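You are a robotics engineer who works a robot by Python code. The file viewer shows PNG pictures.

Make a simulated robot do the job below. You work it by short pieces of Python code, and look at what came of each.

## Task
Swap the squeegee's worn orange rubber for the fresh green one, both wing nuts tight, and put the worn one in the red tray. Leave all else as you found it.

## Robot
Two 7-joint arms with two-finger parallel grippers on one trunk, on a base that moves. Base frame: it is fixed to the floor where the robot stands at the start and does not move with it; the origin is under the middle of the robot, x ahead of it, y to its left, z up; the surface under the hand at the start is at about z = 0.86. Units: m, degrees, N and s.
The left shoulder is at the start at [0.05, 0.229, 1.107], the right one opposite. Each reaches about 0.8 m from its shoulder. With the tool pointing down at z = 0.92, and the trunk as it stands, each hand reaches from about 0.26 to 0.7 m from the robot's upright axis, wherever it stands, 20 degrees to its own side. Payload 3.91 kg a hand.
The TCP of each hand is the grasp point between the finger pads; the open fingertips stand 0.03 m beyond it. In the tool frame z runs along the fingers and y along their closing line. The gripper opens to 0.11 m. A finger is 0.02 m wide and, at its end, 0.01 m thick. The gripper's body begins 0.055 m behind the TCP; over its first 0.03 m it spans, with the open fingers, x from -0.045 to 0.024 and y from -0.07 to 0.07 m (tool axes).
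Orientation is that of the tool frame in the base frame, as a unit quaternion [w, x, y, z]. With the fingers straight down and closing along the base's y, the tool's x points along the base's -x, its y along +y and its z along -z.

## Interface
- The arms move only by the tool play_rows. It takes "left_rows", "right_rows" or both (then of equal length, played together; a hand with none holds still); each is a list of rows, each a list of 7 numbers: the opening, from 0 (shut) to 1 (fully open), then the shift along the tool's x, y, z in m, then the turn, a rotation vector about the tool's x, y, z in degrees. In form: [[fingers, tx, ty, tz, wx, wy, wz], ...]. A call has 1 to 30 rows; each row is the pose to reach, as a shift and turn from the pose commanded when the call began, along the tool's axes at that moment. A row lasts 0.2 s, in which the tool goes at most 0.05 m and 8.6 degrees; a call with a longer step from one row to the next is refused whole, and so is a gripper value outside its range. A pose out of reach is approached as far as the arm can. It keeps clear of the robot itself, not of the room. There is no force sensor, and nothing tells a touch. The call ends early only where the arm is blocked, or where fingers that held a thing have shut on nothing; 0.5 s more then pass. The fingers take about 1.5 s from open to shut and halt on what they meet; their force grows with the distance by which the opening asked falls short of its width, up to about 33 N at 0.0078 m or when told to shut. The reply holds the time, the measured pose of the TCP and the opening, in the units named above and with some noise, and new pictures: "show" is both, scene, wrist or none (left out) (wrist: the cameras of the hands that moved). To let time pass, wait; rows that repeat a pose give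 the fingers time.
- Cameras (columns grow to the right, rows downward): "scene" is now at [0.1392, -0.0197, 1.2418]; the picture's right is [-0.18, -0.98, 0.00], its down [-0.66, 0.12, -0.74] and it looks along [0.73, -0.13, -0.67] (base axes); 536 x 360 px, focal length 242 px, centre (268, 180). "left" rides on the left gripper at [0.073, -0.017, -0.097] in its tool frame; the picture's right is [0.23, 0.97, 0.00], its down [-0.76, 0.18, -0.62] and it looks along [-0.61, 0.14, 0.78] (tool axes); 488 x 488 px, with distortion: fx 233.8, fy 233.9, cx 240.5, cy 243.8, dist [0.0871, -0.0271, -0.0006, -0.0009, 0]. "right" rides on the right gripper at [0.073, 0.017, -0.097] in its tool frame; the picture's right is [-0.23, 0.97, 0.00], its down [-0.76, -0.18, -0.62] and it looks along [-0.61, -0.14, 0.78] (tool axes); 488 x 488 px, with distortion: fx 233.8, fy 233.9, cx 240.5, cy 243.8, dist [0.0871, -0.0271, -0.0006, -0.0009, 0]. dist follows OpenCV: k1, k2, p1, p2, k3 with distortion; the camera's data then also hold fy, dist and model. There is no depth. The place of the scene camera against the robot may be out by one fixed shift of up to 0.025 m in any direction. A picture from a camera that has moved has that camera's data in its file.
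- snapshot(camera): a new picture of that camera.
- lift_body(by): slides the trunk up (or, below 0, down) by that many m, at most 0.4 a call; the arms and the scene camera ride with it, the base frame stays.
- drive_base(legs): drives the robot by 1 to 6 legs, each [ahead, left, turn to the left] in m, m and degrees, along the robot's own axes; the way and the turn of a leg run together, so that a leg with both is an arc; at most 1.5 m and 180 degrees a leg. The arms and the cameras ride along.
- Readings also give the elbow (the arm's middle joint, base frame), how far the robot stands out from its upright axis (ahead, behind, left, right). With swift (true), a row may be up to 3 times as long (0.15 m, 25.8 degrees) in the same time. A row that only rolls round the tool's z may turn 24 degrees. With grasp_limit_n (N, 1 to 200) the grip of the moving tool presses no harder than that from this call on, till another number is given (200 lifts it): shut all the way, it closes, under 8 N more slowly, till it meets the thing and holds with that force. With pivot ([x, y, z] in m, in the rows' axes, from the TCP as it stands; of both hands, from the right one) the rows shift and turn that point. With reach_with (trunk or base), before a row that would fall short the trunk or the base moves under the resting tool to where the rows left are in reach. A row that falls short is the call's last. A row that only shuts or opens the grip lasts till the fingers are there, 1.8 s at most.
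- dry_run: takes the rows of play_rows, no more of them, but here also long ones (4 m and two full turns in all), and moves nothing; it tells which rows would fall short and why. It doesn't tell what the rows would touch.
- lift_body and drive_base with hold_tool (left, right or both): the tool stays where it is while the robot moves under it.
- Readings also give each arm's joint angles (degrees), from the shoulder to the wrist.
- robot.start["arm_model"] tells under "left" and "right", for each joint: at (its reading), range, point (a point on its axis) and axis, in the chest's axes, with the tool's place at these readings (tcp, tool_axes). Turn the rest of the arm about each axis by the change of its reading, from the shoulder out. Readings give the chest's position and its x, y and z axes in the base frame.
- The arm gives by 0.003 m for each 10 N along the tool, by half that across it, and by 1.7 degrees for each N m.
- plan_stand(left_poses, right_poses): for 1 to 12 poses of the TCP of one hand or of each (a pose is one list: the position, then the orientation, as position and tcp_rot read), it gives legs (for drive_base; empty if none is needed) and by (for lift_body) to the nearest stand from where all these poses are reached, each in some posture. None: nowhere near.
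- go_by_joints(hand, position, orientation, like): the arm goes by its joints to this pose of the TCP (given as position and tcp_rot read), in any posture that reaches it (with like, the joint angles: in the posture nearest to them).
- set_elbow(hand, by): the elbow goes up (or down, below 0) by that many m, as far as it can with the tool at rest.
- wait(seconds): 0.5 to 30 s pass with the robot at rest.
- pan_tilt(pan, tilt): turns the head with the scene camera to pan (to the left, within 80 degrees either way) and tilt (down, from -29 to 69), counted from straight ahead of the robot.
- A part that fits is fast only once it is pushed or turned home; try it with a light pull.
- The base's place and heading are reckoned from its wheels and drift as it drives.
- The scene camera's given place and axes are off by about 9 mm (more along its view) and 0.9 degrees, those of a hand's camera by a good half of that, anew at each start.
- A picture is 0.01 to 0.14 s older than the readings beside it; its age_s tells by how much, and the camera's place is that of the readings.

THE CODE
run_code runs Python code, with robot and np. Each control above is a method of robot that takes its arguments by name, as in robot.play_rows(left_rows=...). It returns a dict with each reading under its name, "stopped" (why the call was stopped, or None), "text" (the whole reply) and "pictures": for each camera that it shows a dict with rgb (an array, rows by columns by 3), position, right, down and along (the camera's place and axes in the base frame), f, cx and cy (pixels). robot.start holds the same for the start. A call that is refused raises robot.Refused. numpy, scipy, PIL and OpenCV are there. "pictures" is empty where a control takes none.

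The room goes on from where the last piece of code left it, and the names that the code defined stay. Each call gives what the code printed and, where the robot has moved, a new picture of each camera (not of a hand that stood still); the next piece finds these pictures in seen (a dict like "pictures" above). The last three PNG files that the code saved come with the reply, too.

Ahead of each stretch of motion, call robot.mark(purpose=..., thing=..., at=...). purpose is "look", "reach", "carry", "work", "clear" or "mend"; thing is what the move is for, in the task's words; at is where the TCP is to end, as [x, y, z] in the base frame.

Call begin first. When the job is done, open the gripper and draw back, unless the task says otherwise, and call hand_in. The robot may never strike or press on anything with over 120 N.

Request:
begin()

```text
The code runs in /workdir/runs/start0.
time: 0.0
left_position: [0.335, 0.1105, 1.1085]
left_tcp_rot: [0.0, 0.0, 1.0, 0.0]
left_grip_width: 0.1099
left_joint angles: [114.8, 36.3, -79.8, 114.8, 119.4, -103.1, 83.7]
left_elbow: [0.2846, 0.3978, 1.2208]
right_position: [0.3518, -0.2232, 1.0506]
right_tcp_rot: [0.0, 0.0, 1.0, 0.0]
right_grip_width: 0.1102
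right_joint angles: [86.8, 54.2, -58.6, 122.3, -75.2, 115.2, -109.2]
right_elbow: [0.246, -0.4696, 1.1105]
trunk travel left (down, up): [-0.327, 0.176]
robot x, y, heading: [0.0031, 0.0013, -0.2]
stands out: [0.397, 0.295, 0.459, 0.54]
chest position: [-0.0007, 0.0004, 1.1074]
chest axes: [[1.0, 0.0, 0.0], [0.0, 1.0, 0.0], [0.0, 0.0, 1.0]]
head pan, tilt: [-10.2, 42.1]
at 0 s; pictures: scene, right, left
```

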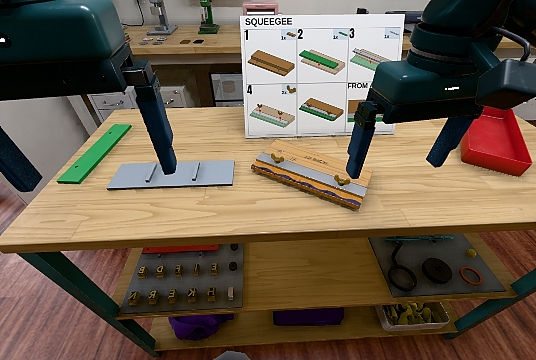

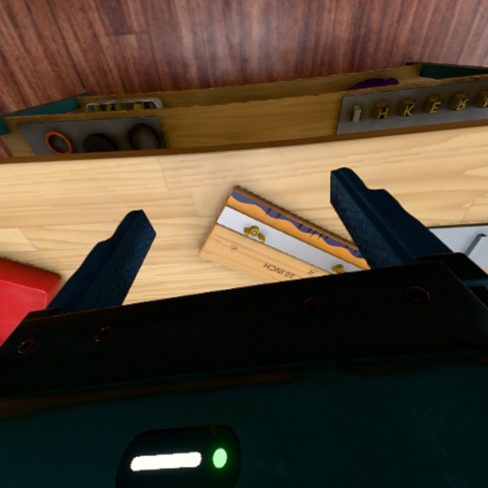

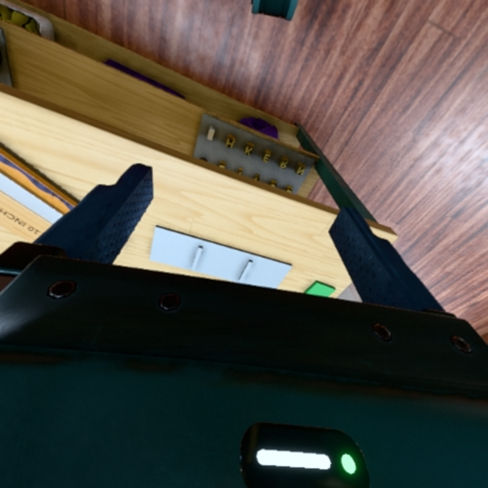

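```python
from PIL import Image
import cv2, os
print(robot.start.keys())
print(robot.start['arm_model'])
p=robot.start['pictures']
for k,v in p.items():
    print(k,{a:b for a,b in v.items() if a!='rgb'})
def crop(pic,box,s,name):
    im=Image.fromarray(pic['rgb'] if isinstance(pic,dict) else pic).crop(box)
    im=im.resize((int(im.width*s),int(im.height*s)),Image.LANCZOS); im.save(name)
crop(p['scene'],(235,5,415,145),6,'a.png')
crop(p['scene'],(240,130,390,220),7,'b.png')
crop(p['right'],(180,170,380,300),5,'c.png')
```

```text
dict_keys(['stopped', 'text', 'time', 'left_position', 'left_tcp_rot', 'left_grip_width', 'left_joint angles', 'left_elbow', 'right_position', 'right_tcp_rot', 'right_grip_width', 'right_joint angles', 'right_elbow', 'trunk travel left (down, up)', 'robot x, y, heading', 'stands out', 'chest position', 'chest axes', 'head pan, tilt', 'pictures', 'arm_model'])
{'left': {'at': [114.84, 36.35, -79.79, 114.79, 119.4, -103.1, 83.72], 'range': [[-66.0, 170.0], [-23.0, 147.0], [-147.0, 147.0], [2.0, 144.0], [-164.0, 164.0], [-115.0, 115.0], [-172.0, 172.0]], 'point': [[0.05, 0.1646, 0.0], [0.05, 0.229, 0.0], [0.118, 0.2841, 0.0315], [0.2857, 0.3969, 0.113], [0.313, 0.308, 0.1443], [0.3347, 0.1105, 0.1905], [0.3347, 0.1105, 0.1355]], 'axis': [[0.0, -1.0, 0.0], [-0.4201, 0.0, 0.9075], [-0.7309, -0.5927, -0.3384], [0.5088, -0.1427, -0.849], [-0.1064, 0.9682, -0.2266], [-0.994, -0.1091, 0.0008], [0.0008, -0.0001, 1.0]], 'slides': [False, False, False, False, False, False, False], 'tcp': [0.3345, 0.1106, 0.0005], 'tool_axes': [[-1.0, 0.0002, 0.0008], [0.0002, 1.0, 0.0001], [-0.0008, 0.0001, -1.0]]}, 'right': {'at': [86.84, 54.25, -58.56, 122.28, -75.25, 115.16, -109.17], 'range': [[-66.0, 170.0], [-23.0, 147.0], [-147.0, 147.0], [2.0, 144.0], [-164.0, 164.0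], [-115.0, 115.0], [-172.0, 172.0]], 'point': [[0.05, -0.1646, 0.0], [0.05, -0.229, 0.0], [0.1043, -0.3045, -0.003], [0.2453, -0.4706, -0.0003], [0.2913, -0.3969, 0.0451], [0.352, -0.2226, 0.1319], [0.352, -0.2226, 0.0769]], 'axis': [[0.0, -1.0, 0.0], [-0.0552, 0.0, -0.9985], [0.5834, -0.8116, -0.0322], [-0.3756, -0.3048, 0.8752], [0.2973, 0.8548, 0.4253], [-0.9445, 0.3285, 0.0], [0.0001, 0.0001, -1.0]], 'slides': [False, False, False, False, False, False, False], 'tcp': [0.352, -0.2225, -0.0581], 'tool_axes': [[-1.0, 0.0002, -0.0001], [0.0002, 1.0, 0.0001], [0.0001, 0.0001, -1.0]]}}
scene {'position': array([ 0.1392, -0.0197,  1.2418]), 'right': array([-0.1765, -0.9843,  0.    ]), 'down': array([-0.6593,  0.1182, -0.7426]), 'along': array([ 0.7309, -0.131 , -0.6698]), 'f': 241.6, 'cx': 268.0, 'cy': 180.0, 'age_s': 0.029}
right {'position': array([ 0.2784, -0.2049,  1.1465]), 'right': array([2.271e-01, 9.739e-01, 9.000e-04]), 'down': array([ 0.7614, -0.1782,  0.6232]), 'along': array([ 0.6071, -0.1409, -0.782 ]), 'f': 233.8, 'cx': 240.5, 'cy': 243.8, 'fy': 233.9, 'dist': array([ 0.0871, -0.0271, -0.0006, -0.0009,  0.    ]), 'model': 'radial', 'age_s': 0.048}
left {'position': array([0.2606, 0.0927, 1.2055]), 'right': array([-0.2277,  0.9737,  0.0022]), 'down': array([0.7622, 0.1769, 0.6227]), 'along': array([ 0.6059,  0.1435, -0.7824]), 'f': 233.8, 'cx': 240.5, 'cy': 243.8, 'fy': 233.9, 'dist': array([ 0.0871, -0.0271, -0.0006, -0.0009,  0.    ]), 'model': 'radial', 'age_s': 0.035}
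at 0 s; pictures: a.png, b.png, c.png
```

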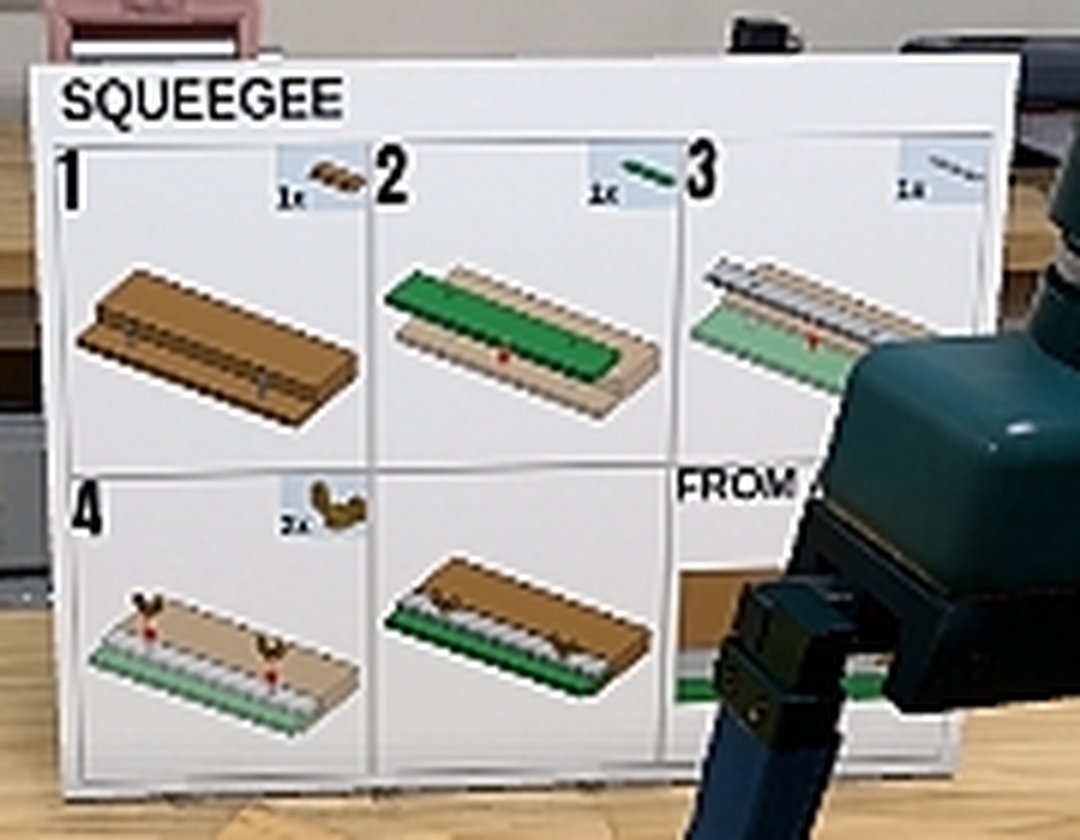

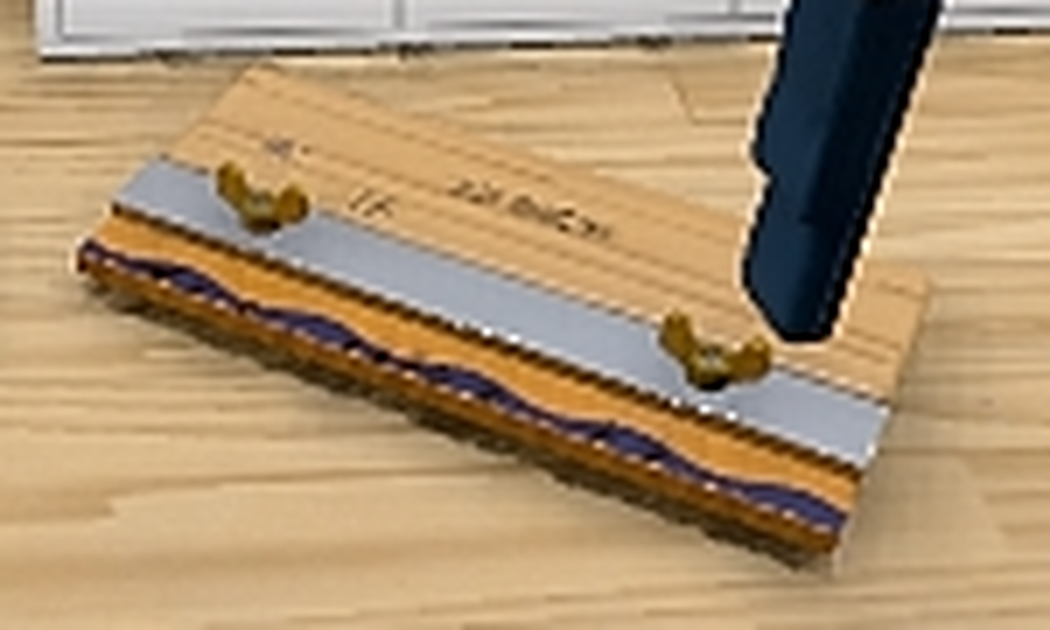

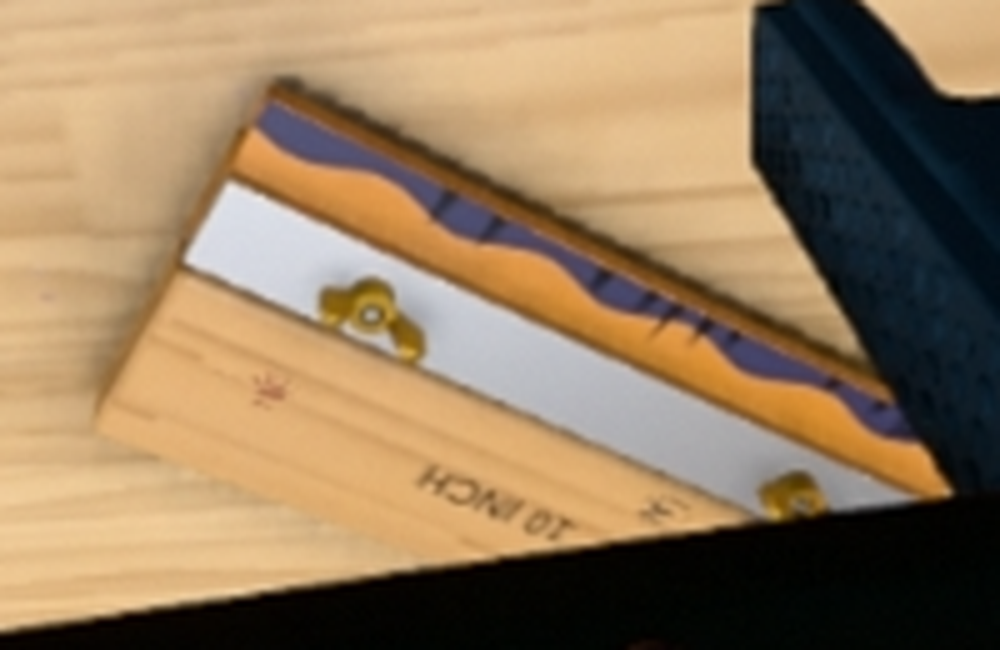

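```python
def snap(cam,n=1):
    ps=[robot.snapshot(camera=cam)['pictures'][cam] for i in range(n)]
    q=dict(ps[-1]); q['rgb']=np.mean([x['rgb'].astype(float) for x in ps],0).round().astype(np.uint8)
    return q
S0=snap('scene',6); R0=snap('right',4); L0=snap('left',4)
crop(S0,(40,110,250,210),6,'a.png')
crop(L0,(130,200,370,320),5,'b.png')
crop(S0,(0,0,536,360),2.5,'c.png')
print({a:b for a,b in S0.items() if a!='rgb'})
```

```text
{'position': array([ 0.1392, -0.0197,  1.2418]), 'right': array([-0.1765, -0.9843,  0.    ]), 'down': array([-0.6593,  0.1182, -0.7426]), 'along': array([ 0.7309, -0.131 , -0.6698]), 'f': 241.6, 'cx': 268.0, 'cy': 180.0, 'age_s': 0.029}
at 0 s; pictures: a.png, b.png, c.png
```

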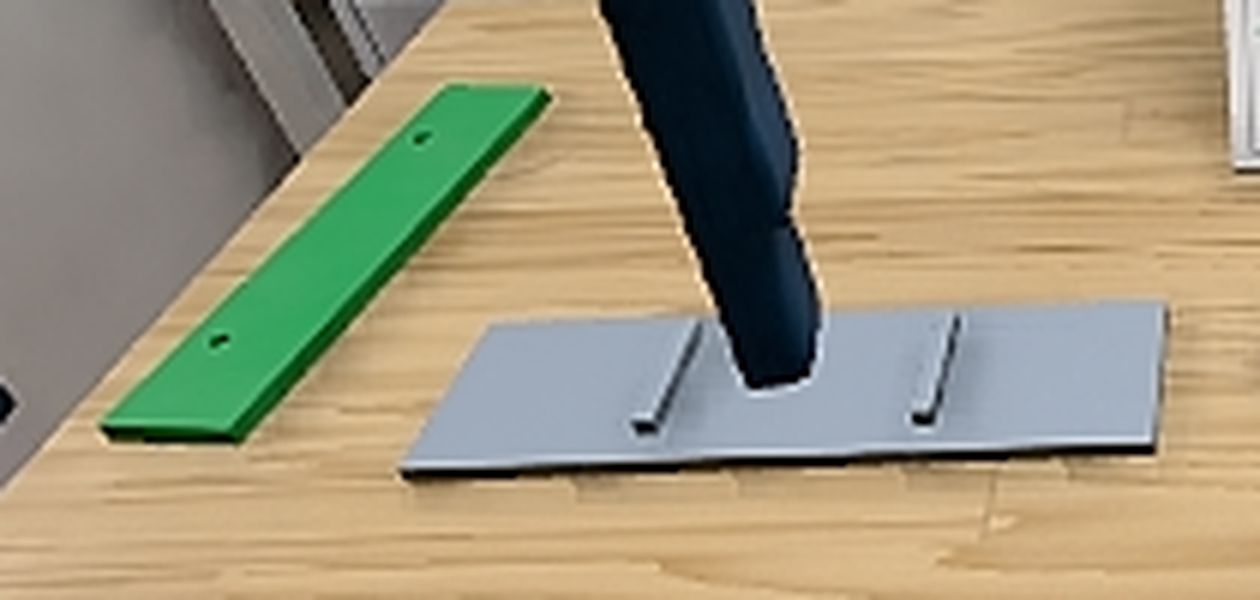

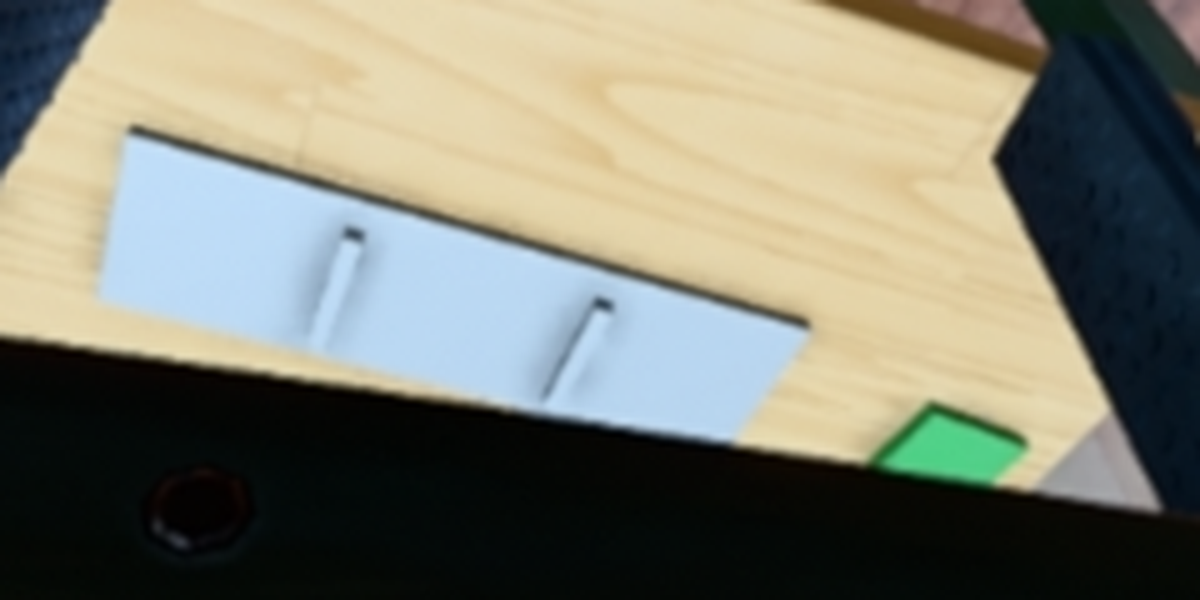

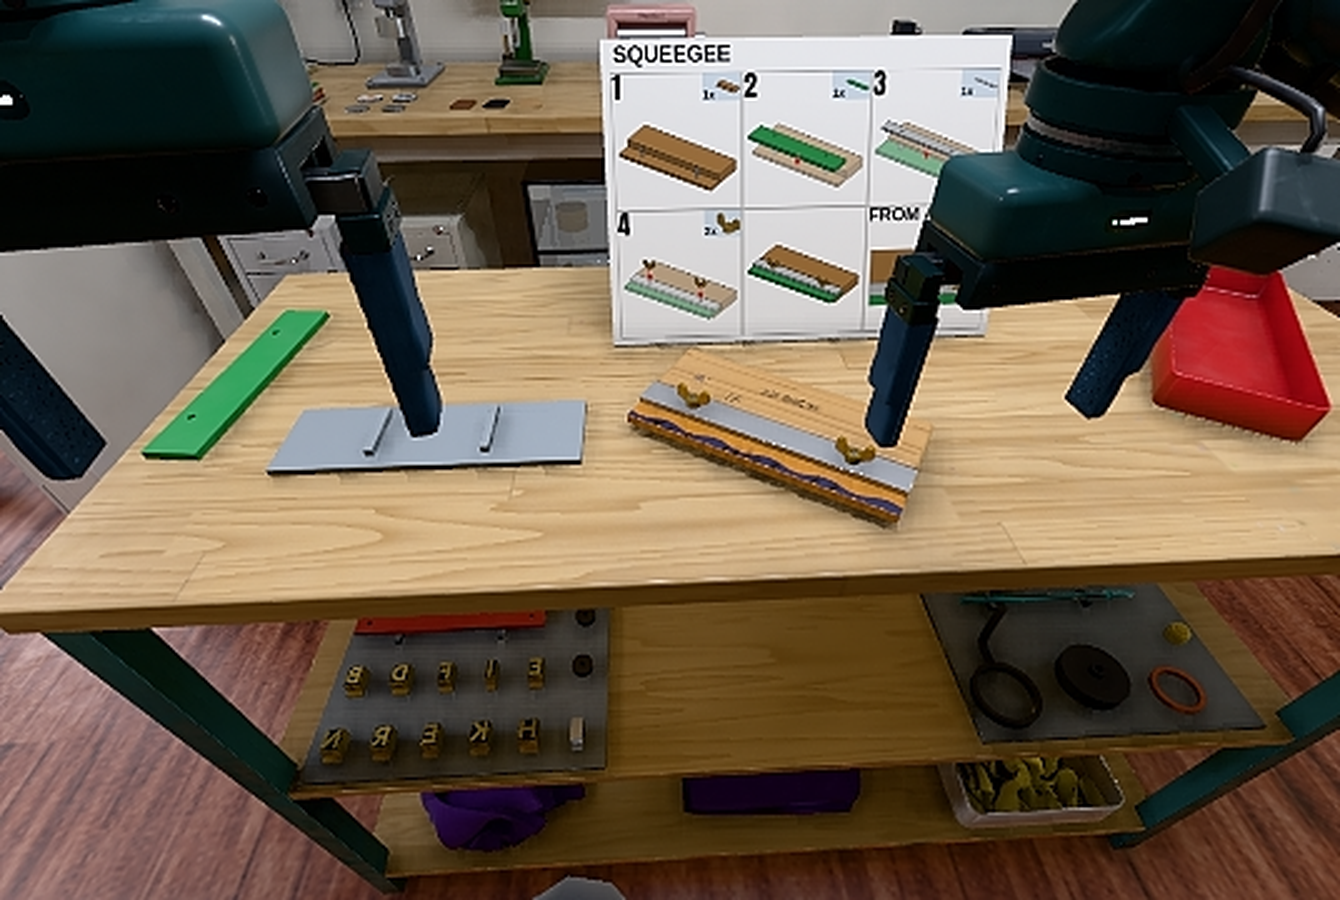

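```python
from scipy.spatial.transform import Rotation as Rot
np.set_printoptions(precision=4,suppress=True,linewidth=150)
def ray(p,uv):
    u,v=uv
    if 'dist' in p:
        K=np.array([[p['f'],0,p['cx']],[0,p['fy'],p['cy']],[0,0,1]])
        x,y=cv2.undistortPointsIter(np.array([[[u,v]]],float),K,np.array(p['dist']),None,None,(3,50,1e-9))[0,0]
    else: x,y=(u-p['cx'])/p['f'],(v-p['cy'])/p['f']
    d=p['right']*x+p['down']*y+p['along']
    return np.array(p['position']),d/np.linalg.norm(d)
def onz(p,uv,z):
    o,d=ray(p,uv); return o+d*(z-o[2])/d[2]
def proj(p,X):
    X=np.atleast_2d(X)-p['position']
    x=X@p['right']/(X@p['along']); y=X@p['down']/(X@p['along'])
    if 'dist' in p:
        k1,k2,p1,p2,k3=p['dist']; r2=x*x+y*y; g=1+k1*r2+k2*r2**2+k3*r2**3
        x,y=x*g+2*p1*x*y+p2*(r2+2*x*x), y*g+p1*(r2+2*y*y)+2*p2*x*y
    return np.squeeze(np.stack([x*p['f']+p['cx'],y*p.get('fy',p['f'])+p['cy']],-1))
def tri(*obs):
    A=np.zeros((3,3));b=np.zeros(3)
    for p,uv in obs:
        o,d=ray(p,uv);M=np.eye(3)-np.outer(d,d);A+=M;b+=M@o
    X=np.linalg.solve(A,b)
    return X,[np.round(proj(p,X)-np.array(uv),1) for p,uv in obs]
def cp(box,s,xy): return (box[0]+(xy[0])/s-0.5,box[1]+(xy[1])/s-0.5)
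sb=lambda *xy:cp((240,130),7,xy); rb=lambda *xy:cp((180,170),5,xy)
print('nutR',tri((S0,sb(712,357)),(R0,rb(371,316))))
print('nutL',tri((S0,sb(262,202)),(R0,rb(801,505))))
print('bar R front',tri((S0,sb(864,468)),(R0,rb(229,179))))
print('bar R back',tri((S0,sb(891,408)),(R0,rb(185,262))))
print('wood R back',tri((S0,sb(932,283)),(R0,rb(97,428))))
print('rubber R front',tri((S0,sb(839,533)),(R0,rb(271,100))))
sa=lambda *xy:cp((40,110),6,xy); lb=lambda *xy:cp((130,200),5,xy)
print('plate RF',tri((S0,sa(1155,442)),(L0,lb(128,134))))
print('plate RB',tri((S0,sa(1166,302)),(L0,lb(100,297))))
print('plate LF',tri((S0,sa(399,468)),(L0,lb(808,328))))
print('green RF',tri((S0,sa(237,430)),(L0,lb(935,412))))
print('green LF',tri((S0,sa(101,427)),(L0,lb(1027,446))))
for n,xy in dict(gRF=(237,430),gLF=(101,427),gLB=(446,86),gRB=(543,87),h1=(219,341),h2=(422,136)).items(): print(n,onz(S0,sa(*xy),0.868))
for n,xy in dict(rib1f=(644,420),rib1b=(697,320),rib2f=(923,411),rib2b=(955,314)).items(): print(n,onz(S0,sa(*xy),0.872))
for n,xy in dict(tLF=(1153,370),tRF=(1330,408),tRB=(1280,270)).items(): print(n,onz(S0,cp((0,0),2.5,xy),0.90))
for n,xy in dict(tLF=(1153,402),tRF=(1300,440),sL=(614,346),sR=(986,336),edge=(10,615),edge2=(1330,557)).items(): print(n,onz(S0,cp((0,0),2.5,xy),0.86))
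```

```text
nutR (array([ 0.4477, -0.223 ,  0.9246]), [array([2.6, 3.7]), array([4.1, 5.9])])
nutL (array([ 0.557 , -0.1178,  0.9079]), [array([1.3, 4.2]), array([3. , 6.4])])
bar R front (array([ 0.4018, -0.2452,  0.9262]), [array([3.1, 2.9]), array([4.6, 5. ])])
bar R back (array([ 0.4182, -0.2599,  0.9293]), [array([2.9, 2.9]), array([4.4, 4.9])])
wood R back (array([ 0.4626, -0.2958,  0.9289]), [array([2.9, 3.3]), array([4.3, 5.3])])
rubber R front (array([ 0.3887, -0.2332,  0.9192]), [array([2.8, 2.6]), array([4.2, 4.5])])
plate RF (array([ 0.5177, -0.0028,  0.8846]), [array([-3.2,  5.2]), array([-6.4,  4.9])])
plate RB (array([ 0.5977, -0.0127,  0.8838]), [array([-2.8,  5.2]), array([-6. ,  5.3])])
plate LF (array([0.5048, 0.2262, 0.9302]), [array([-4.9,  3.1]), array([-5.3,  2.2])])
green RF (array([0.5209, 0.2739, 0.9407]), [array([-5.7,  2.5]), array([-5.7,  1.5])])
green LF (array([0.5139, 0.2999, 0.9543]), [array([-5. ,  1.7]), array([-4.8,  0.9])])
gRF [0.6198 0.3353 0.868 ]
gLF [0.6309 0.3874 0.868 ]
gLB [0.8887 0.3334 0.868 ]
gRB [0.8787 0.2836 0.868 ]
h1 [0.6801 0.3641 0.868 ]
h2 [0.8378 0.3307 0.868 ]
rib1f [0.5934 0.1808 0.872 ]
rib1b [0.6545 0.171  0.872 ]
rib2f [0.5799 0.0763 0.872 ]
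rib2b [0.6398 0.0662 0.872 ]
tLF [ 0.5463 -0.5787  0.9   ]
tRF [ 0.4638 -0.6921  0.9   ]
tRB [ 0.7134 -0.9056  0.9   ]
tLF [ 0.5427 -0.5998  0.86  ]
tRF [ 0.4648 -0.6936  0.86  ]
sL [ 0.7486 -0.0609  0.86  ]
sR [ 0.6921 -0.5015  0.86  ]
edge [0.4659 0.4092 0.86  ]
edge2 [ 0.3411 -0.5848  0.86  ]
at 0 s; pictures: none, as the robot has not moved
```

```python
from PIL import ImageDraw
def q2R(q): return Rot.from_quat([q[1],q[2],q[3],q[0]]).as_matrix()
def R2q(R):
    q=Rot.from_matrix(R).as_quat(); return [q[3],q[0],q[1],q[2]]
st=robot.start
def pose(r,h): return np.array(r[h+'_position']),q2R(r[h+'_tcp_rot'])
def view(pic,box,s,name,pts=None,uvs=None,grid=0,lines=None):
    im=Image.fromarray(pic['rgb']).crop(box); im=im.resize((int(im.width*s),int(im.height*s)),Image.BICUBIC)
    d=ImageDraw.Draw(im)
    T=lambda uv:((uv[0]+.5-box[0])*s,(uv[1]+.5-box[1])*s)
    L=[]
    if pts is not None: L+=list(np.atleast_2d(proj(pic,np.array(pts))))
    if uvs is not None: L+=list(uvs)
    for uv in L:
        x,y=T(uv); d.ellipse([x-2.5,y-2.5,x+2.5,y+2.5],outline=(255,0,0))
    if lines is not None:
        for ln in lines:
            ln=np.array(ln); P=np.concatenate([np.linspace(ln[i],ln[i+1],12) for i in range(len(ln)-1)])
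            d.line([T(uv) for uv in proj(pic,P)],fill=(255,0,255),width=1)
    if name: im.save(name)
    return im
def tips(r,h):
    P,R=pose(r,h); w=r[h+'_grip_width']/2
    return [P+R@np.array([x,s*(w+t),0.03]) for s in(-1,1) for x in(-.01,.01) for t in (0,.01)]
def gam(p,g=0.55):
    q=dict(p); q['rgb']=(255*(p['rgb']/255.)**g).astype(np.uint8); return q
view(gam(S0),(0,40,536,220),3,'a.png',tips(st,'left')+tips(st,'right'))
view(gam(R0),(30,140,450,330),3.5,'b.png',tips(st,'right'))
view(gam(L0),(30,140,450,330),3.5,'c.png',tips(st,'left'))
```

```text
at 0 s; pictures: a.png, b.png, c.png
```

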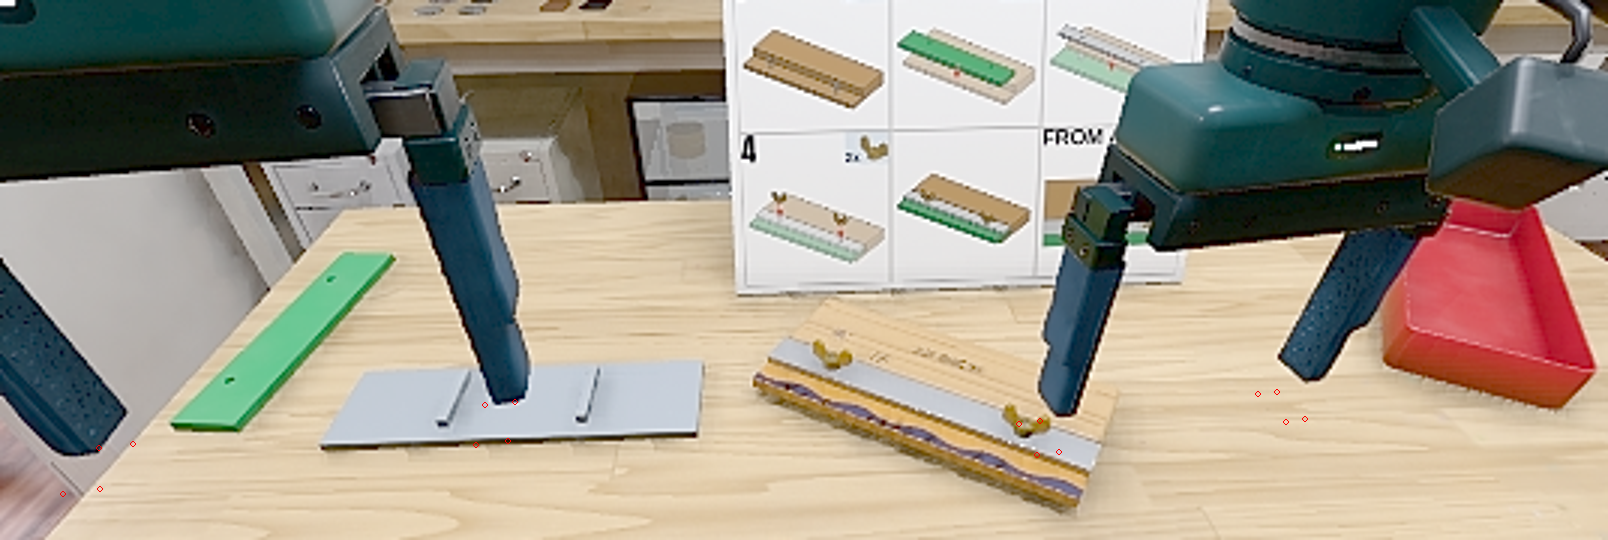

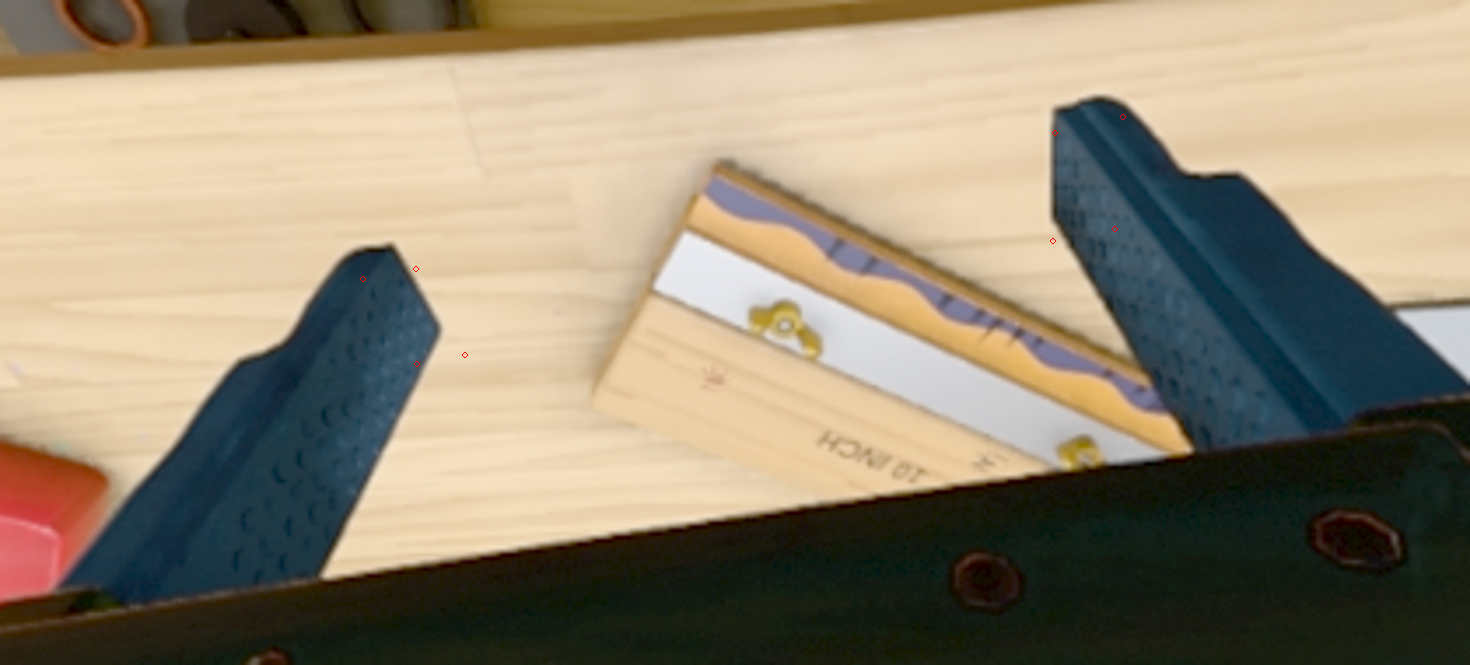

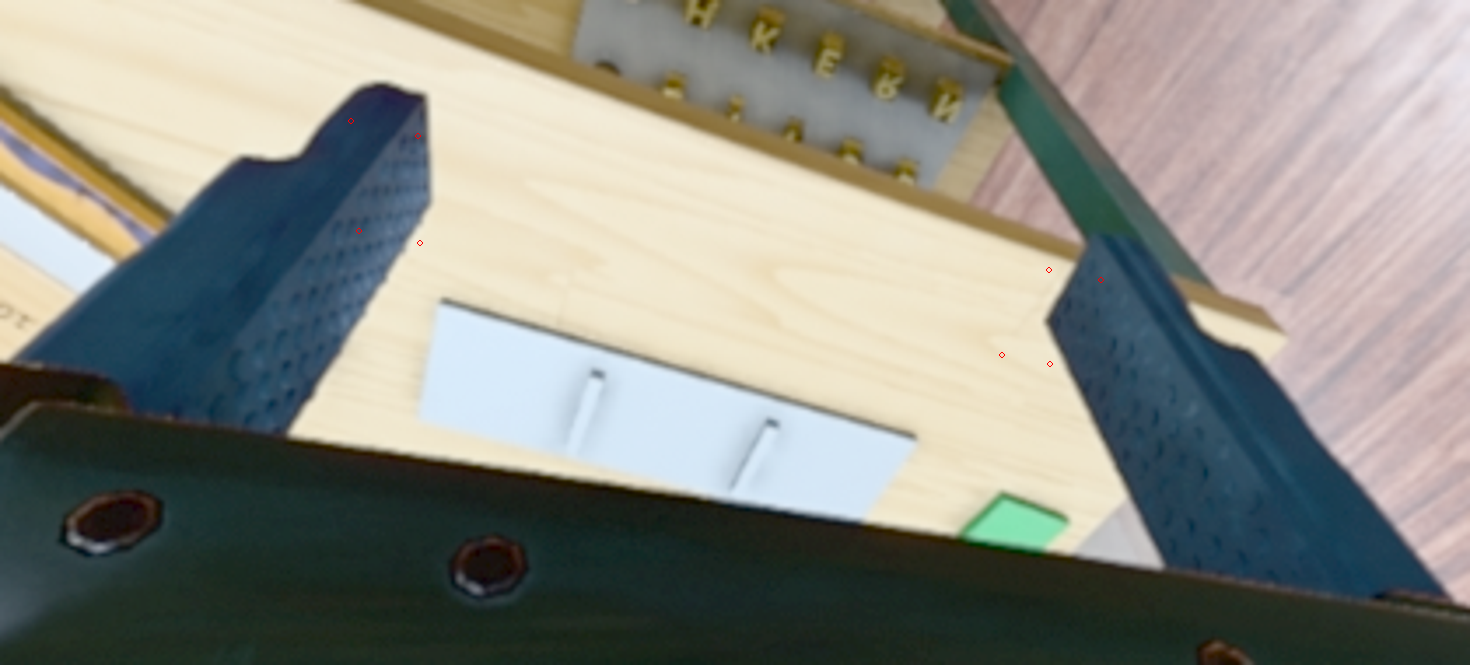

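```python
from scipy.optimize import least_squares
S0['cam']='scene';R0['cam']='right';L0['cam']='left'
CAL={'scene':np.zeros(6),'left':np.zeros(6),'right':np.zeros(6)}
def cor(p,cal=None):
    c=(cal or CAL)[p['cam']]
    M=np.stack([p['right'],p['down'],p['along']],1)
    U,_,Vt=np.linalg.svd(M);M=U@Vt
    q=dict(p); q['position']=p['position']+M@c[:3]
    M2=M@Rot.from_rotvec(c[3:]).as_matrix()
    q['right'],q['down'],q['along']=M2.T
    return q
def tp(r,h,x,s,z=0.03):
    P,R=pose(r,h); return P+R@np.array([x,s*r[h+'_grip_width']/2,z])
hb=lambda *xy:cp((30,140),3.5,xy); sc=lambda *xy:cp((0,40),3,xy); sf=lambda *xy:cp((0,0),2.5,xy)
KN=[(R0,hb(1055,110),tp(st,'right',.01,1)),(R0,hb(1053,217),tp(st,'right',-.01,1)),(R0,hb(392,243),tp(st,'right',.01,-1)),(R0,hb(441,329),tp(st,'right',-.01,-1)),
(L0,hb(426,95),tp(st,'left',.01,-1)),(L0,hb(431,203),tp(st,'left',-.01,-1)),(L0,hb(1091,235),tp(st,'left',.01,1)),(L0,hb(1046,320),tp(st,'left',-.01,1)),
(S0,sc(126,412),tp(st,'left',-.01,1)),(S0,sc(97,450),tp(st,'left',.01,1)),(S0,sc(1278,357),tp(st,'right',-.01,-1)),(S0,sc(1305,381),tp(st,'right',.01,-1))]
TR={'nutR':[(S0,sb(712,357)),(R0,rb(371,316))],'nutL':[(S0,sb(262,202)),(R0,rb(801,505))],
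'barRF':[(S0,sb(864,468)),(R0,rb(229,179))],'barRB':[(S0,sb(891,408)),(R0,rb(185,262))],'woodRB':[(S0,sb(932,283)),(R0,rb(97,428))],
'rubRF':[(S0,sb(839,533)),(R0,rb(271,100))],'plRF':[(S0,sa(1155,442)),(L0,lb(128,134))],'plRB':[(S0,sa(1166,302)),(L0,lb(100,297))],
'plLF':[(S0,sa(399,468)),(L0,lb(808,328))],'gRF':[(S0,sa(237,430)),(L0,lb(935,412))],'gLF':[(S0,sa(101,427)),(L0,lb(1027,446))],
'rib1':[(S0,sa(644,420)),(L0,lb(602,310))],'rib2':[(S0,sa(923,411)),(L0,lb(353,240))],
'matLF':[(S0,sf(302,781)),(L0,hb(1000,68))],'joint':[(S0,sf(1027,562)),(R0,hb(451,64))],'joint2':[(S0,sf(1002,524)),(R0,hb(484,175))],'joint3':[(S0,sa(987,535)),(L0,lb(312,92))]}
def BA(KN,TR,verbose=True):
    names=list(TR); cams=['scene','left','right']
    X0=[tri(*[(cor(p),uv) for p,uv in TR[n]])[0] for n in names]
    sig=np.array([.012]*3+[.012]*3+([.003]*3+[.006]*3)*2)
    def f(x):
        cal={c:x[6*i:6*i+6] for i,c in enumerate(cams)}; cache={}
        def C(p):
            if id(p) not in cache: cache[id(p)]=cor(p,cal)
            return cache[id(p)]
        r=[x[:18]/sig]
        for p,uv,X in KN: r.append((proj(C(p),X)-uv)/1.0)
        for i,n in enumerate(names):
            for p,uv in TR[n]: r.append((proj(C(p),x[18+3*i:21+3*i])-uv)/0.5)
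        return np.concatenate(r)
    s=least_squares(f,np.concatenate([CAL[c] for c in cams]+X0),loss='soft_l1',x_scale=0.01)
    for i,c in enumerate(cams): CAL[c]=s.x[6*i:6*i+6]
    PT={n:s.x[18+3*i:21+3*i] for i,n in enumerate(names)}
    if verbose:
        for c in cams: print(c,CAL[c][:3],np.degrees(CAL[c][3:]))
        print([np.round(proj(cor(p),X)-uv,1) for p,uv,X in KN])
        for n in names: print(n,PT[n],[np.round(proj(cor(p),PT[n])-uv,1) for p,uv in TR[n]])
    return PT
PT=BA(KN,TR)
```

```text
scene [-0.0038  0.0099  0.0065] [-0.936  -0.1     0.5801]
left [-0.0035  0.0039  0.0065] [-0.5576 -0.3133  0.0071]
right [0.002  0.0032 0.0048] [-0.0718  0.1114 -0.3794]
[array([-0.1, -1.8]), array([-0.3,  0.5]), array([-0.1, -0. ]), array([1. , 1.7]), array([ 0.7, -1.6]), array([-0.1,  0.8]), array([ 0.1, -0.4]), array([-2.5,  1.7]), array([ 0.7, -1. ]), array([-0.7,  1. ]), array([-0.5, -0.5]), array([0.3, 0.5])]
nutR [ 0.4703 -0.2284  0.8868] [array([0., 0.]), array([0., 0.])]
nutL [ 0.5701 -0.1135  0.886 ] [array([-0. , -0.1]), array([-0. , -0.1])]
barRF [ 0.425  -0.2563  0.88  ] [array([0.2, 0.2]), array([0.1, 0.2])]
barRB [ 0.4459 -0.2744  0.8809] [array([-0.1, -0.1]), array([-0., -0.])]
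woodRB [ 0.5033 -0.3202  0.8731] [array([-0.1, -0.1]), array([-0. , -0.1])]
rubRF [ 0.4083 -0.2414  0.8752] [array([-0., -0.]), array([-0., -0.])]
plRF [ 0.5387 -0.0042  0.8555] [array([-0.1,  0.1]), array([-0.1,  0.1])]
plRB [ 0.6231 -0.0149  0.8549] [array([-0.1,  0.2]), array([-0.1,  0.1])]
plLF [0.561  0.2599 0.8708] [array([ 0.1, -0.1]), array([ 0.1, -0.1])]
gRF [0.6061 0.335  0.8601] [array([-0.2,  0.2]), array([-0.3,  0.1])]
gLF [0.6056 0.3749 0.8703] [array([ 0.2, -0.2]), array([ 0.3, -0.1])]
rib1 [0.5699 0.1784 0.8712] [array([ 0., -0.]), array([ 0., -0.])]
rib2 [0.5617 0.0796 0.8652] [array([-0.1,  0.1]), array([-0.1,  0.1])]
matLF [0.473  0.3762 0.4568] [array([-0.1,  0. ]), array([-0.1,  0. ])]
joint [ 0.3559 -0.3189  0.8654] [array([0., 0.]), array([0., 0.])]
joint2 [ 0.3981 -0.3284  0.8573] [array([-0., -0.]), array([-0., -0.])]
joint3 [0.5078 0.0576 0.8515] [array([ 0.2, -0.4]), array([ 0.2, -0.2])]
at 0 s; pictures: none, as the robot has not moved
```

```python
def ortho(p,c,ax,size,res,z,name=None,grid=None):
    # image right = u axis at angle ax (deg), image up = u rotated +90
    a=np.radians(ax);u=np.array([np.cos(a),np.sin(a),0]);v=np.array([-np.sin(a),np.cos(a),0])
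    W,H=int(round(size[0]/res)),int(round(size[1]/res))
    i,j=np.meshgrid((np.arange(W)+.5-W/2)*res,-(np.arange(H)+.5-H/2)*res)
    X=np.array([c[0],c[1],z])+i[...,None]*u+j[...,None]*v
    Xf=X.reshape(-1,3)
    uv=proj(p,Xf)
    D=Xf-p['position']; bad=(D@p['along'])/np.linalg.norm(D,axis=1)<0.55
    uv[bad]=-100
    uv=uv.reshape(H,W,2).astype(np.float32)
    im=cv2.remap(p['rgb'],uv[...,0],uv[...,1],cv2.INTER_CUBIC)
    if grid:
        ov=im.copy()
        for k in range(-40,41):
            x=int(round(W/2+k*grid/res));y=int(round(H/2+k*grid/res))
            col=(255,0,0) if k==0 else (0,120,255)
            cv2.line(ov,(x,0),(x,H),col,1);cv2.line(ov,(0,y),(W,y),col,1)
        im=cv2.addWeighted(im,.6,ov,.4,0)
    if name: Image.fromarray(im).save(name)
    return im
ortho(cor(S0),(0.6,-0.2),-90,(1.6,0.9),0.001,0.86,'a.png',0.1)
ortho(cor(L0),(0.3,0),-90,(1.6,0.6),0.0015,0.2,'b.png',0.1)
view(S0,(430,90,536,190),9,'c.png')
```

```text
at 0 s; pictures: a.png, b.png, c.png
```

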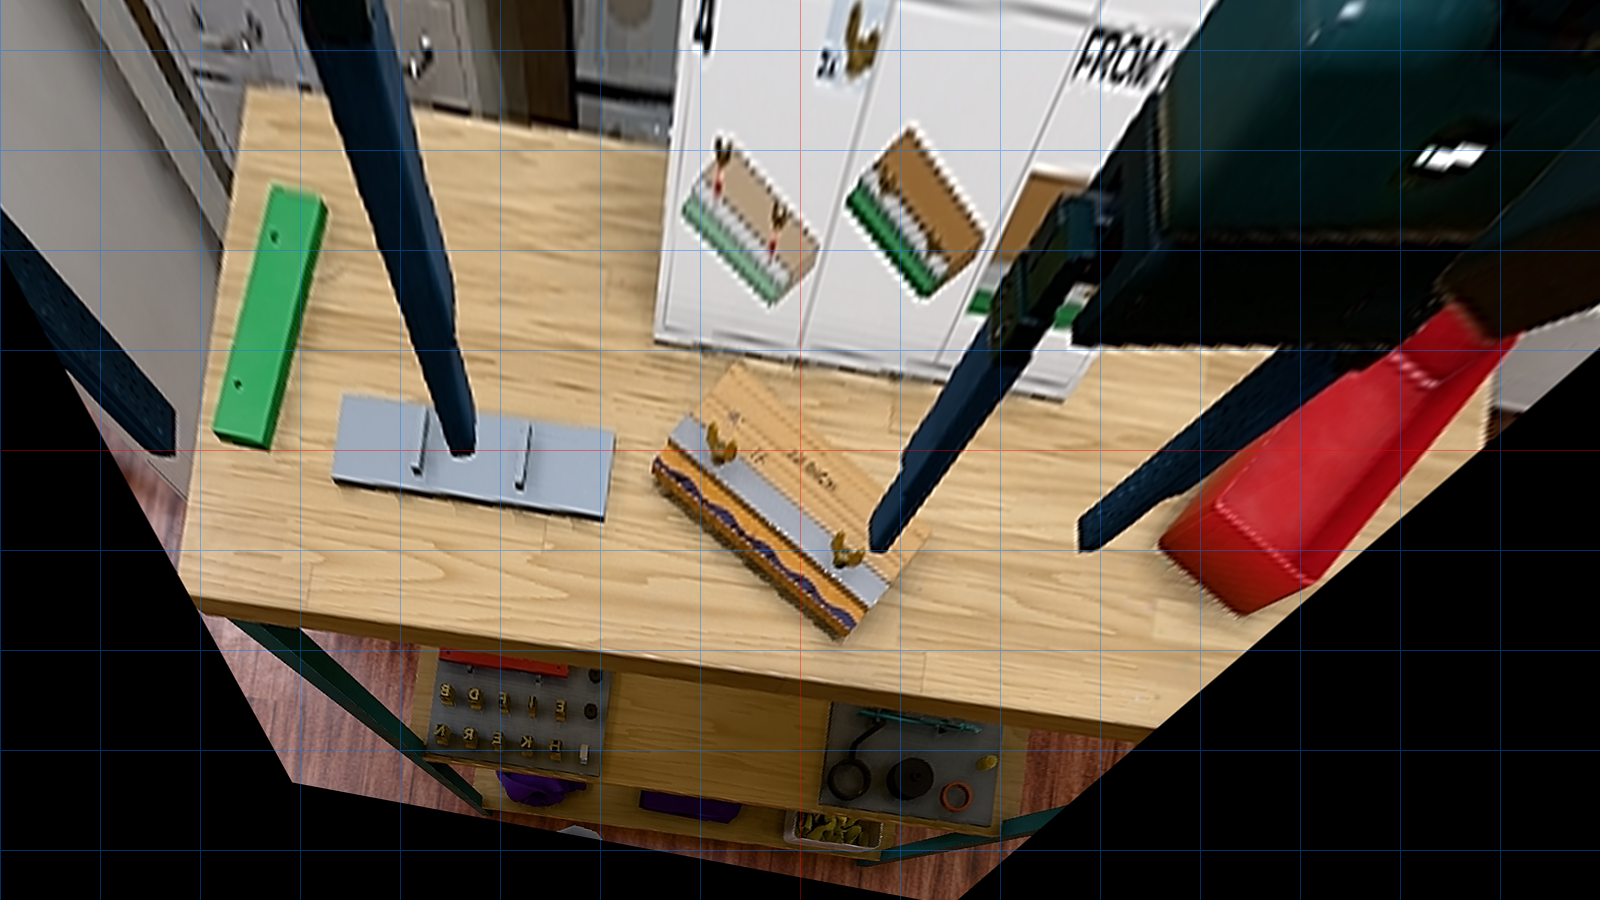

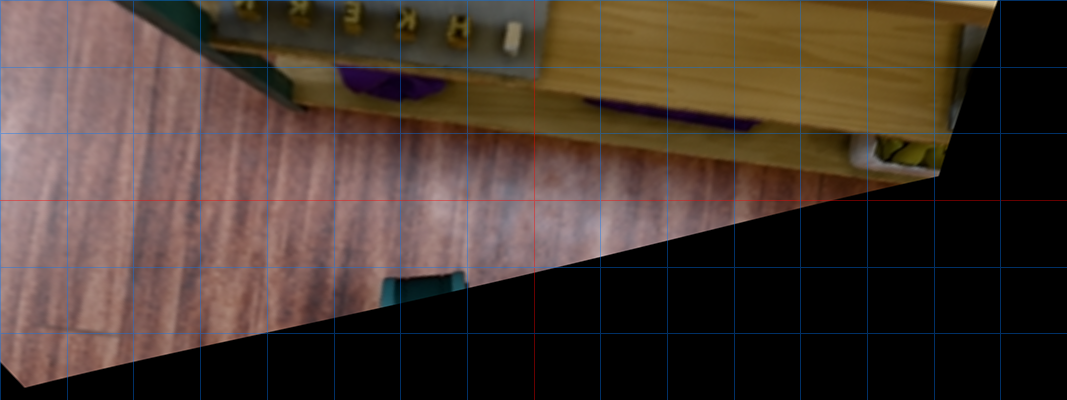

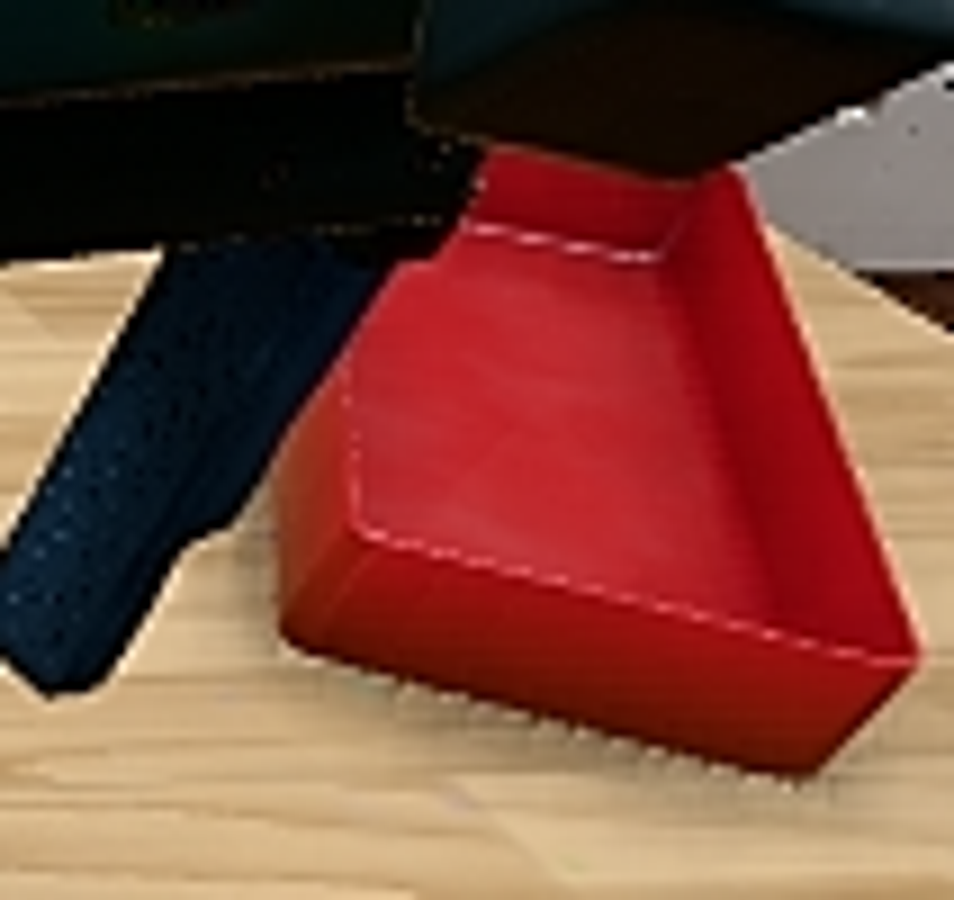

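```python
AM=robot.start['arm_model']
RD=np.diag([-1.,1,-1])
def Rz(a): return Rot.from_euler('z',a,degrees=True).as_matrix()
def down(psi): return Rz(psi)@RD
def fk(h,q):
    m=AM[h];R=np.eye(3);t=np.zeros(3);pts=[]
    for i in range(7):
        a=np.array(m['axis'][i]);a=a/np.linalg.norm(a);p=np.array(m['point'][i])
        pts.append(R@p+t)
        Ri=Rot.from_rotvec(a*np.radians(q[i]-m['at'][i])).as_matrix()
        t=t+R@(p-Ri@p);R=R@Ri
    return R@np.array(m['tcp'])+t,R@np.array(m['tool_axes']).T,pts
def ik(h,P,R,stand,q0=None,ez=0.0):
    x,y,hd,cz=stand;B=Rz(hd);Pl=B.T@(np.array(P)-[x,y,cz]);Rl=B.T@R
    rg=np.array(AM[h]['range']);q0=np.clip(AM[h]['at'] if q0 is None else q0,rg[:,0]+1,rg[:,1]-1)
    def f(q):
        p,r,pts=fk(h,q);return np.concatenate([(p-Pl)*1000,Rot.from_matrix(r@Rl.T).as_rotvec()*200,[(pts[3][2]-ez)*5]])
    s=least_squares(f,q0,bounds=(rg[:,0],rg[:,1]));return np.round(s.x),round(np.linalg.norm(s.fun[:6]),2)
stand=(0.12,-0.11,-7,1.107)
for n,h,P,psi in [('nutR','right',(0.47,-0.228,0.915),-41),('nutR','right',(0.47,-0.228,0.915),49),('nutR','right',(0.47,-0.228,0.915),-131),('mid','right',(0.51,-0.16,0.9),49),('mid','right',(0.51,-0.16,0.9),-131),('tray','right',(0.583,-0.70,0.9),-39),('tray','right',(0.583,-0.70,0.98),-39),
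 ('nutL','left',(0.57,-0.113,0.915),49),('nutL','left',(0.57,-0.113,0.915),-131),('mid','left',(0.52,-0.17,0.9),-131),('plate','left',(0.59,0.125,0.9),-97),('green','left',(0.725,0.325,0.89),-13),('green','left',(0.725,0.325,0.97),-13)]:
    print(n,h,psi,ik(h,P,down(psi),stand))
r=robot.plan_stand(left_poses=[[0.725,0.325,0.89]+R2q(down(-13)),[0.725,0.325,0.96]+R2q(down(-13)),[0.52,-0.17,0.9]+R2q(down(-131))],right_poses=[[0.583,-0.70,0.9]+R2q(down(-39)),[0.583,-0.70,0.97]+R2q(down(-39)),[0.47,-0.228,0.915]+R2q(down(-41))])
print(r['text'])
# sign lean
c=cor(S0)
a=onz(c,sf(614,346),0.86);b=onz(c,sf(986,336),0.86);print(a,b,np.linalg.norm(a-b))
for z in (1.1,1.13,1.15,1.17):
    a=onz(c,sf(600,40),z);b=onz(c,sf(1012,36),z);print(a,b,np.linalg.norm(a-b))
```

```text
nutR right -41 (array([ 90.,  31., -90., 118., -90.,  90., -59.]), np.float64(0.0))
nutR right 49 (array([  90.,   31.,  -90.,  118.,  -90.,   90., -149.]), np.float64(0.0))
nutR right -131 (array([ 90.,  31., -90., 118., -90.,  90.,  31.]), np.float64(0.0))
mid right 49 (array([  90.,   17.,  -93.,  103.,  -91.,   87., -150.]), np.float64(0.0))
mid right -131 (array([ 90.,  17., -93., 103., -91.,  87.,  30.]), np.float64(0.0))
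tray right -39 (array([  91.,   57.,  -95.,   51.,  -87.,   87., -154.]), np.float64(0.0))
tray right -39 (array([  88.,   55.,  -70.,   49., -103.,  103., -155.]), np.float64(0.0))
nutL left 49 (array([ 90.,  23., -90.,  97.,  90., -90., 129.]), np.float64(0.0))
nutL left -131 (array([ 90.,  23., -90.,  97.,  90., -90., -51.]), np.float64(0.0))
mid left -131 (array([ 90.,  14., -93.,  99.,  90., -87., -40.]), np.float64(0.0))
plate left -97 (array([ 90.,  62., -94., 108.,  89., -87., -44.]), np.float64(0.0))
green left -13 (array([ 91.,  53., -98.,  50.,  95., -84., -10.]), np.float64(0.0))
green left -13 (array([  88.,   52.,  -73.,   49.,   79., -101.,  -10.]), np.float64(0.0))
legs: None
by: None
[ 0.7093 -0.0536  0.86  ] [ 0.648  -0.4655  0.86  ] 0.416418299591436
[ 0.9907 -0.0869  1.1   ] [ 0.9011 -0.5619  1.1   ] 0.4833883367924461
[ 0.7942 -0.0705  1.13  ] [ 0.7252 -0.436   1.13  ] 0.37194572633475237
[ 0.6631 -0.0595  1.15  ] [ 0.6079 -0.352   1.15  ] 0.29765065269628926
[ 0.532  -0.0486  1.17  ] [ 0.4906 -0.2681  1.17  ] 0.22335557905782605
at 0 s; pictures: scene
```

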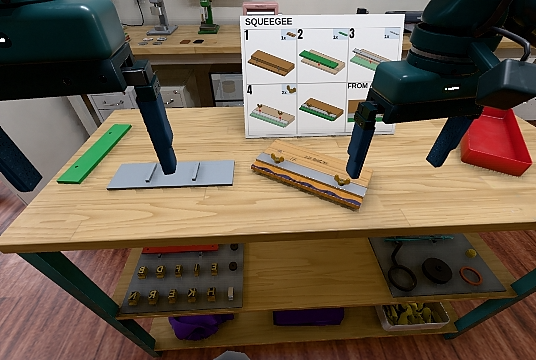

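```python
LOG=[]
def upd(r):
    global cur
    cur=r;LOG.append({k:v for k,v in r.items() if k!='pictures'});return r
def status(r=None):
    r=r or cur
    print('t',r['time'],'stopped',r['stopped'],'base',r['robot x, y, heading'],'chest',r['chest position'])
    for h in('left','right'):
        P,R=pose(r,h);e=Rot.from_matrix(R@RD.T).as_euler('ZYX',degrees=True)
        print(' ',h,P,'ypr',np.round(e,2),'w',r[h+'_grip_width'],r[h+'_joint angles'])
robot.mark(purpose='reach',thing='squeegee',at=[0.437,-0.374,1.05])
upd(robot.drive_base(legs=[[0.119,-0.104,-7]]));status();print(cur['stands out'])
def snap(cam,n=3):
    ps=[robot.snapshot(camera=cam)['pictures'][cam] for i in range(n)]
    q=dict(ps[-1]); q['rgb']=np.mean([x['rgb'].astype(float) for x in ps],0).round().astype(np.uint8)
    for k in('position','right','down','along'): q[k]=np.mean([x[k] for x in ps],0)
    q['cam']=cam
    return q
S1=snap('scene');R1=snap('right');L1=snap('left')
a=robot.snapshot(camera='right');b=robot.snapshot(camera='right');print(a['text'],b['text'],np.abs(a['pictures']['right']['rgb'].astype(int)-b['pictures']['right']['rgb']).mean(),a['pictures']['right']['position'],b['pictures']['right']['position'])
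```

```text
t 5.9 stopped stopped in leg 1: the robot was blocked (the scanner: something stands in the base's way); the commanded pose is now the measured one base [0.0977, -0.0994, -5.9] chest [0.0989, -0.0984, 1.108]
  left [ 0.4422 -0.0243  1.1078] ypr [-5.96  0.    0.  ] w 0.1099 [114.8, 36.4, -79.8, 114.8, 119.4, -103.1, 83.7]
  right [ 0.4256 -0.3573  1.0486] ypr [-5.96  0.    0.  ] w 0.1102 [86.8, 54.2, -58.6, 122.3, -75.2, 115.2, -109.2]
[0.397, 0.295, 0.459, 0.54]
taken taken 0.9717845785183195 [ 0.3541 -0.331   1.1475] [ 0.3541 -0.331   1.1475]
at 6 s; pictures: scene, right, left
```

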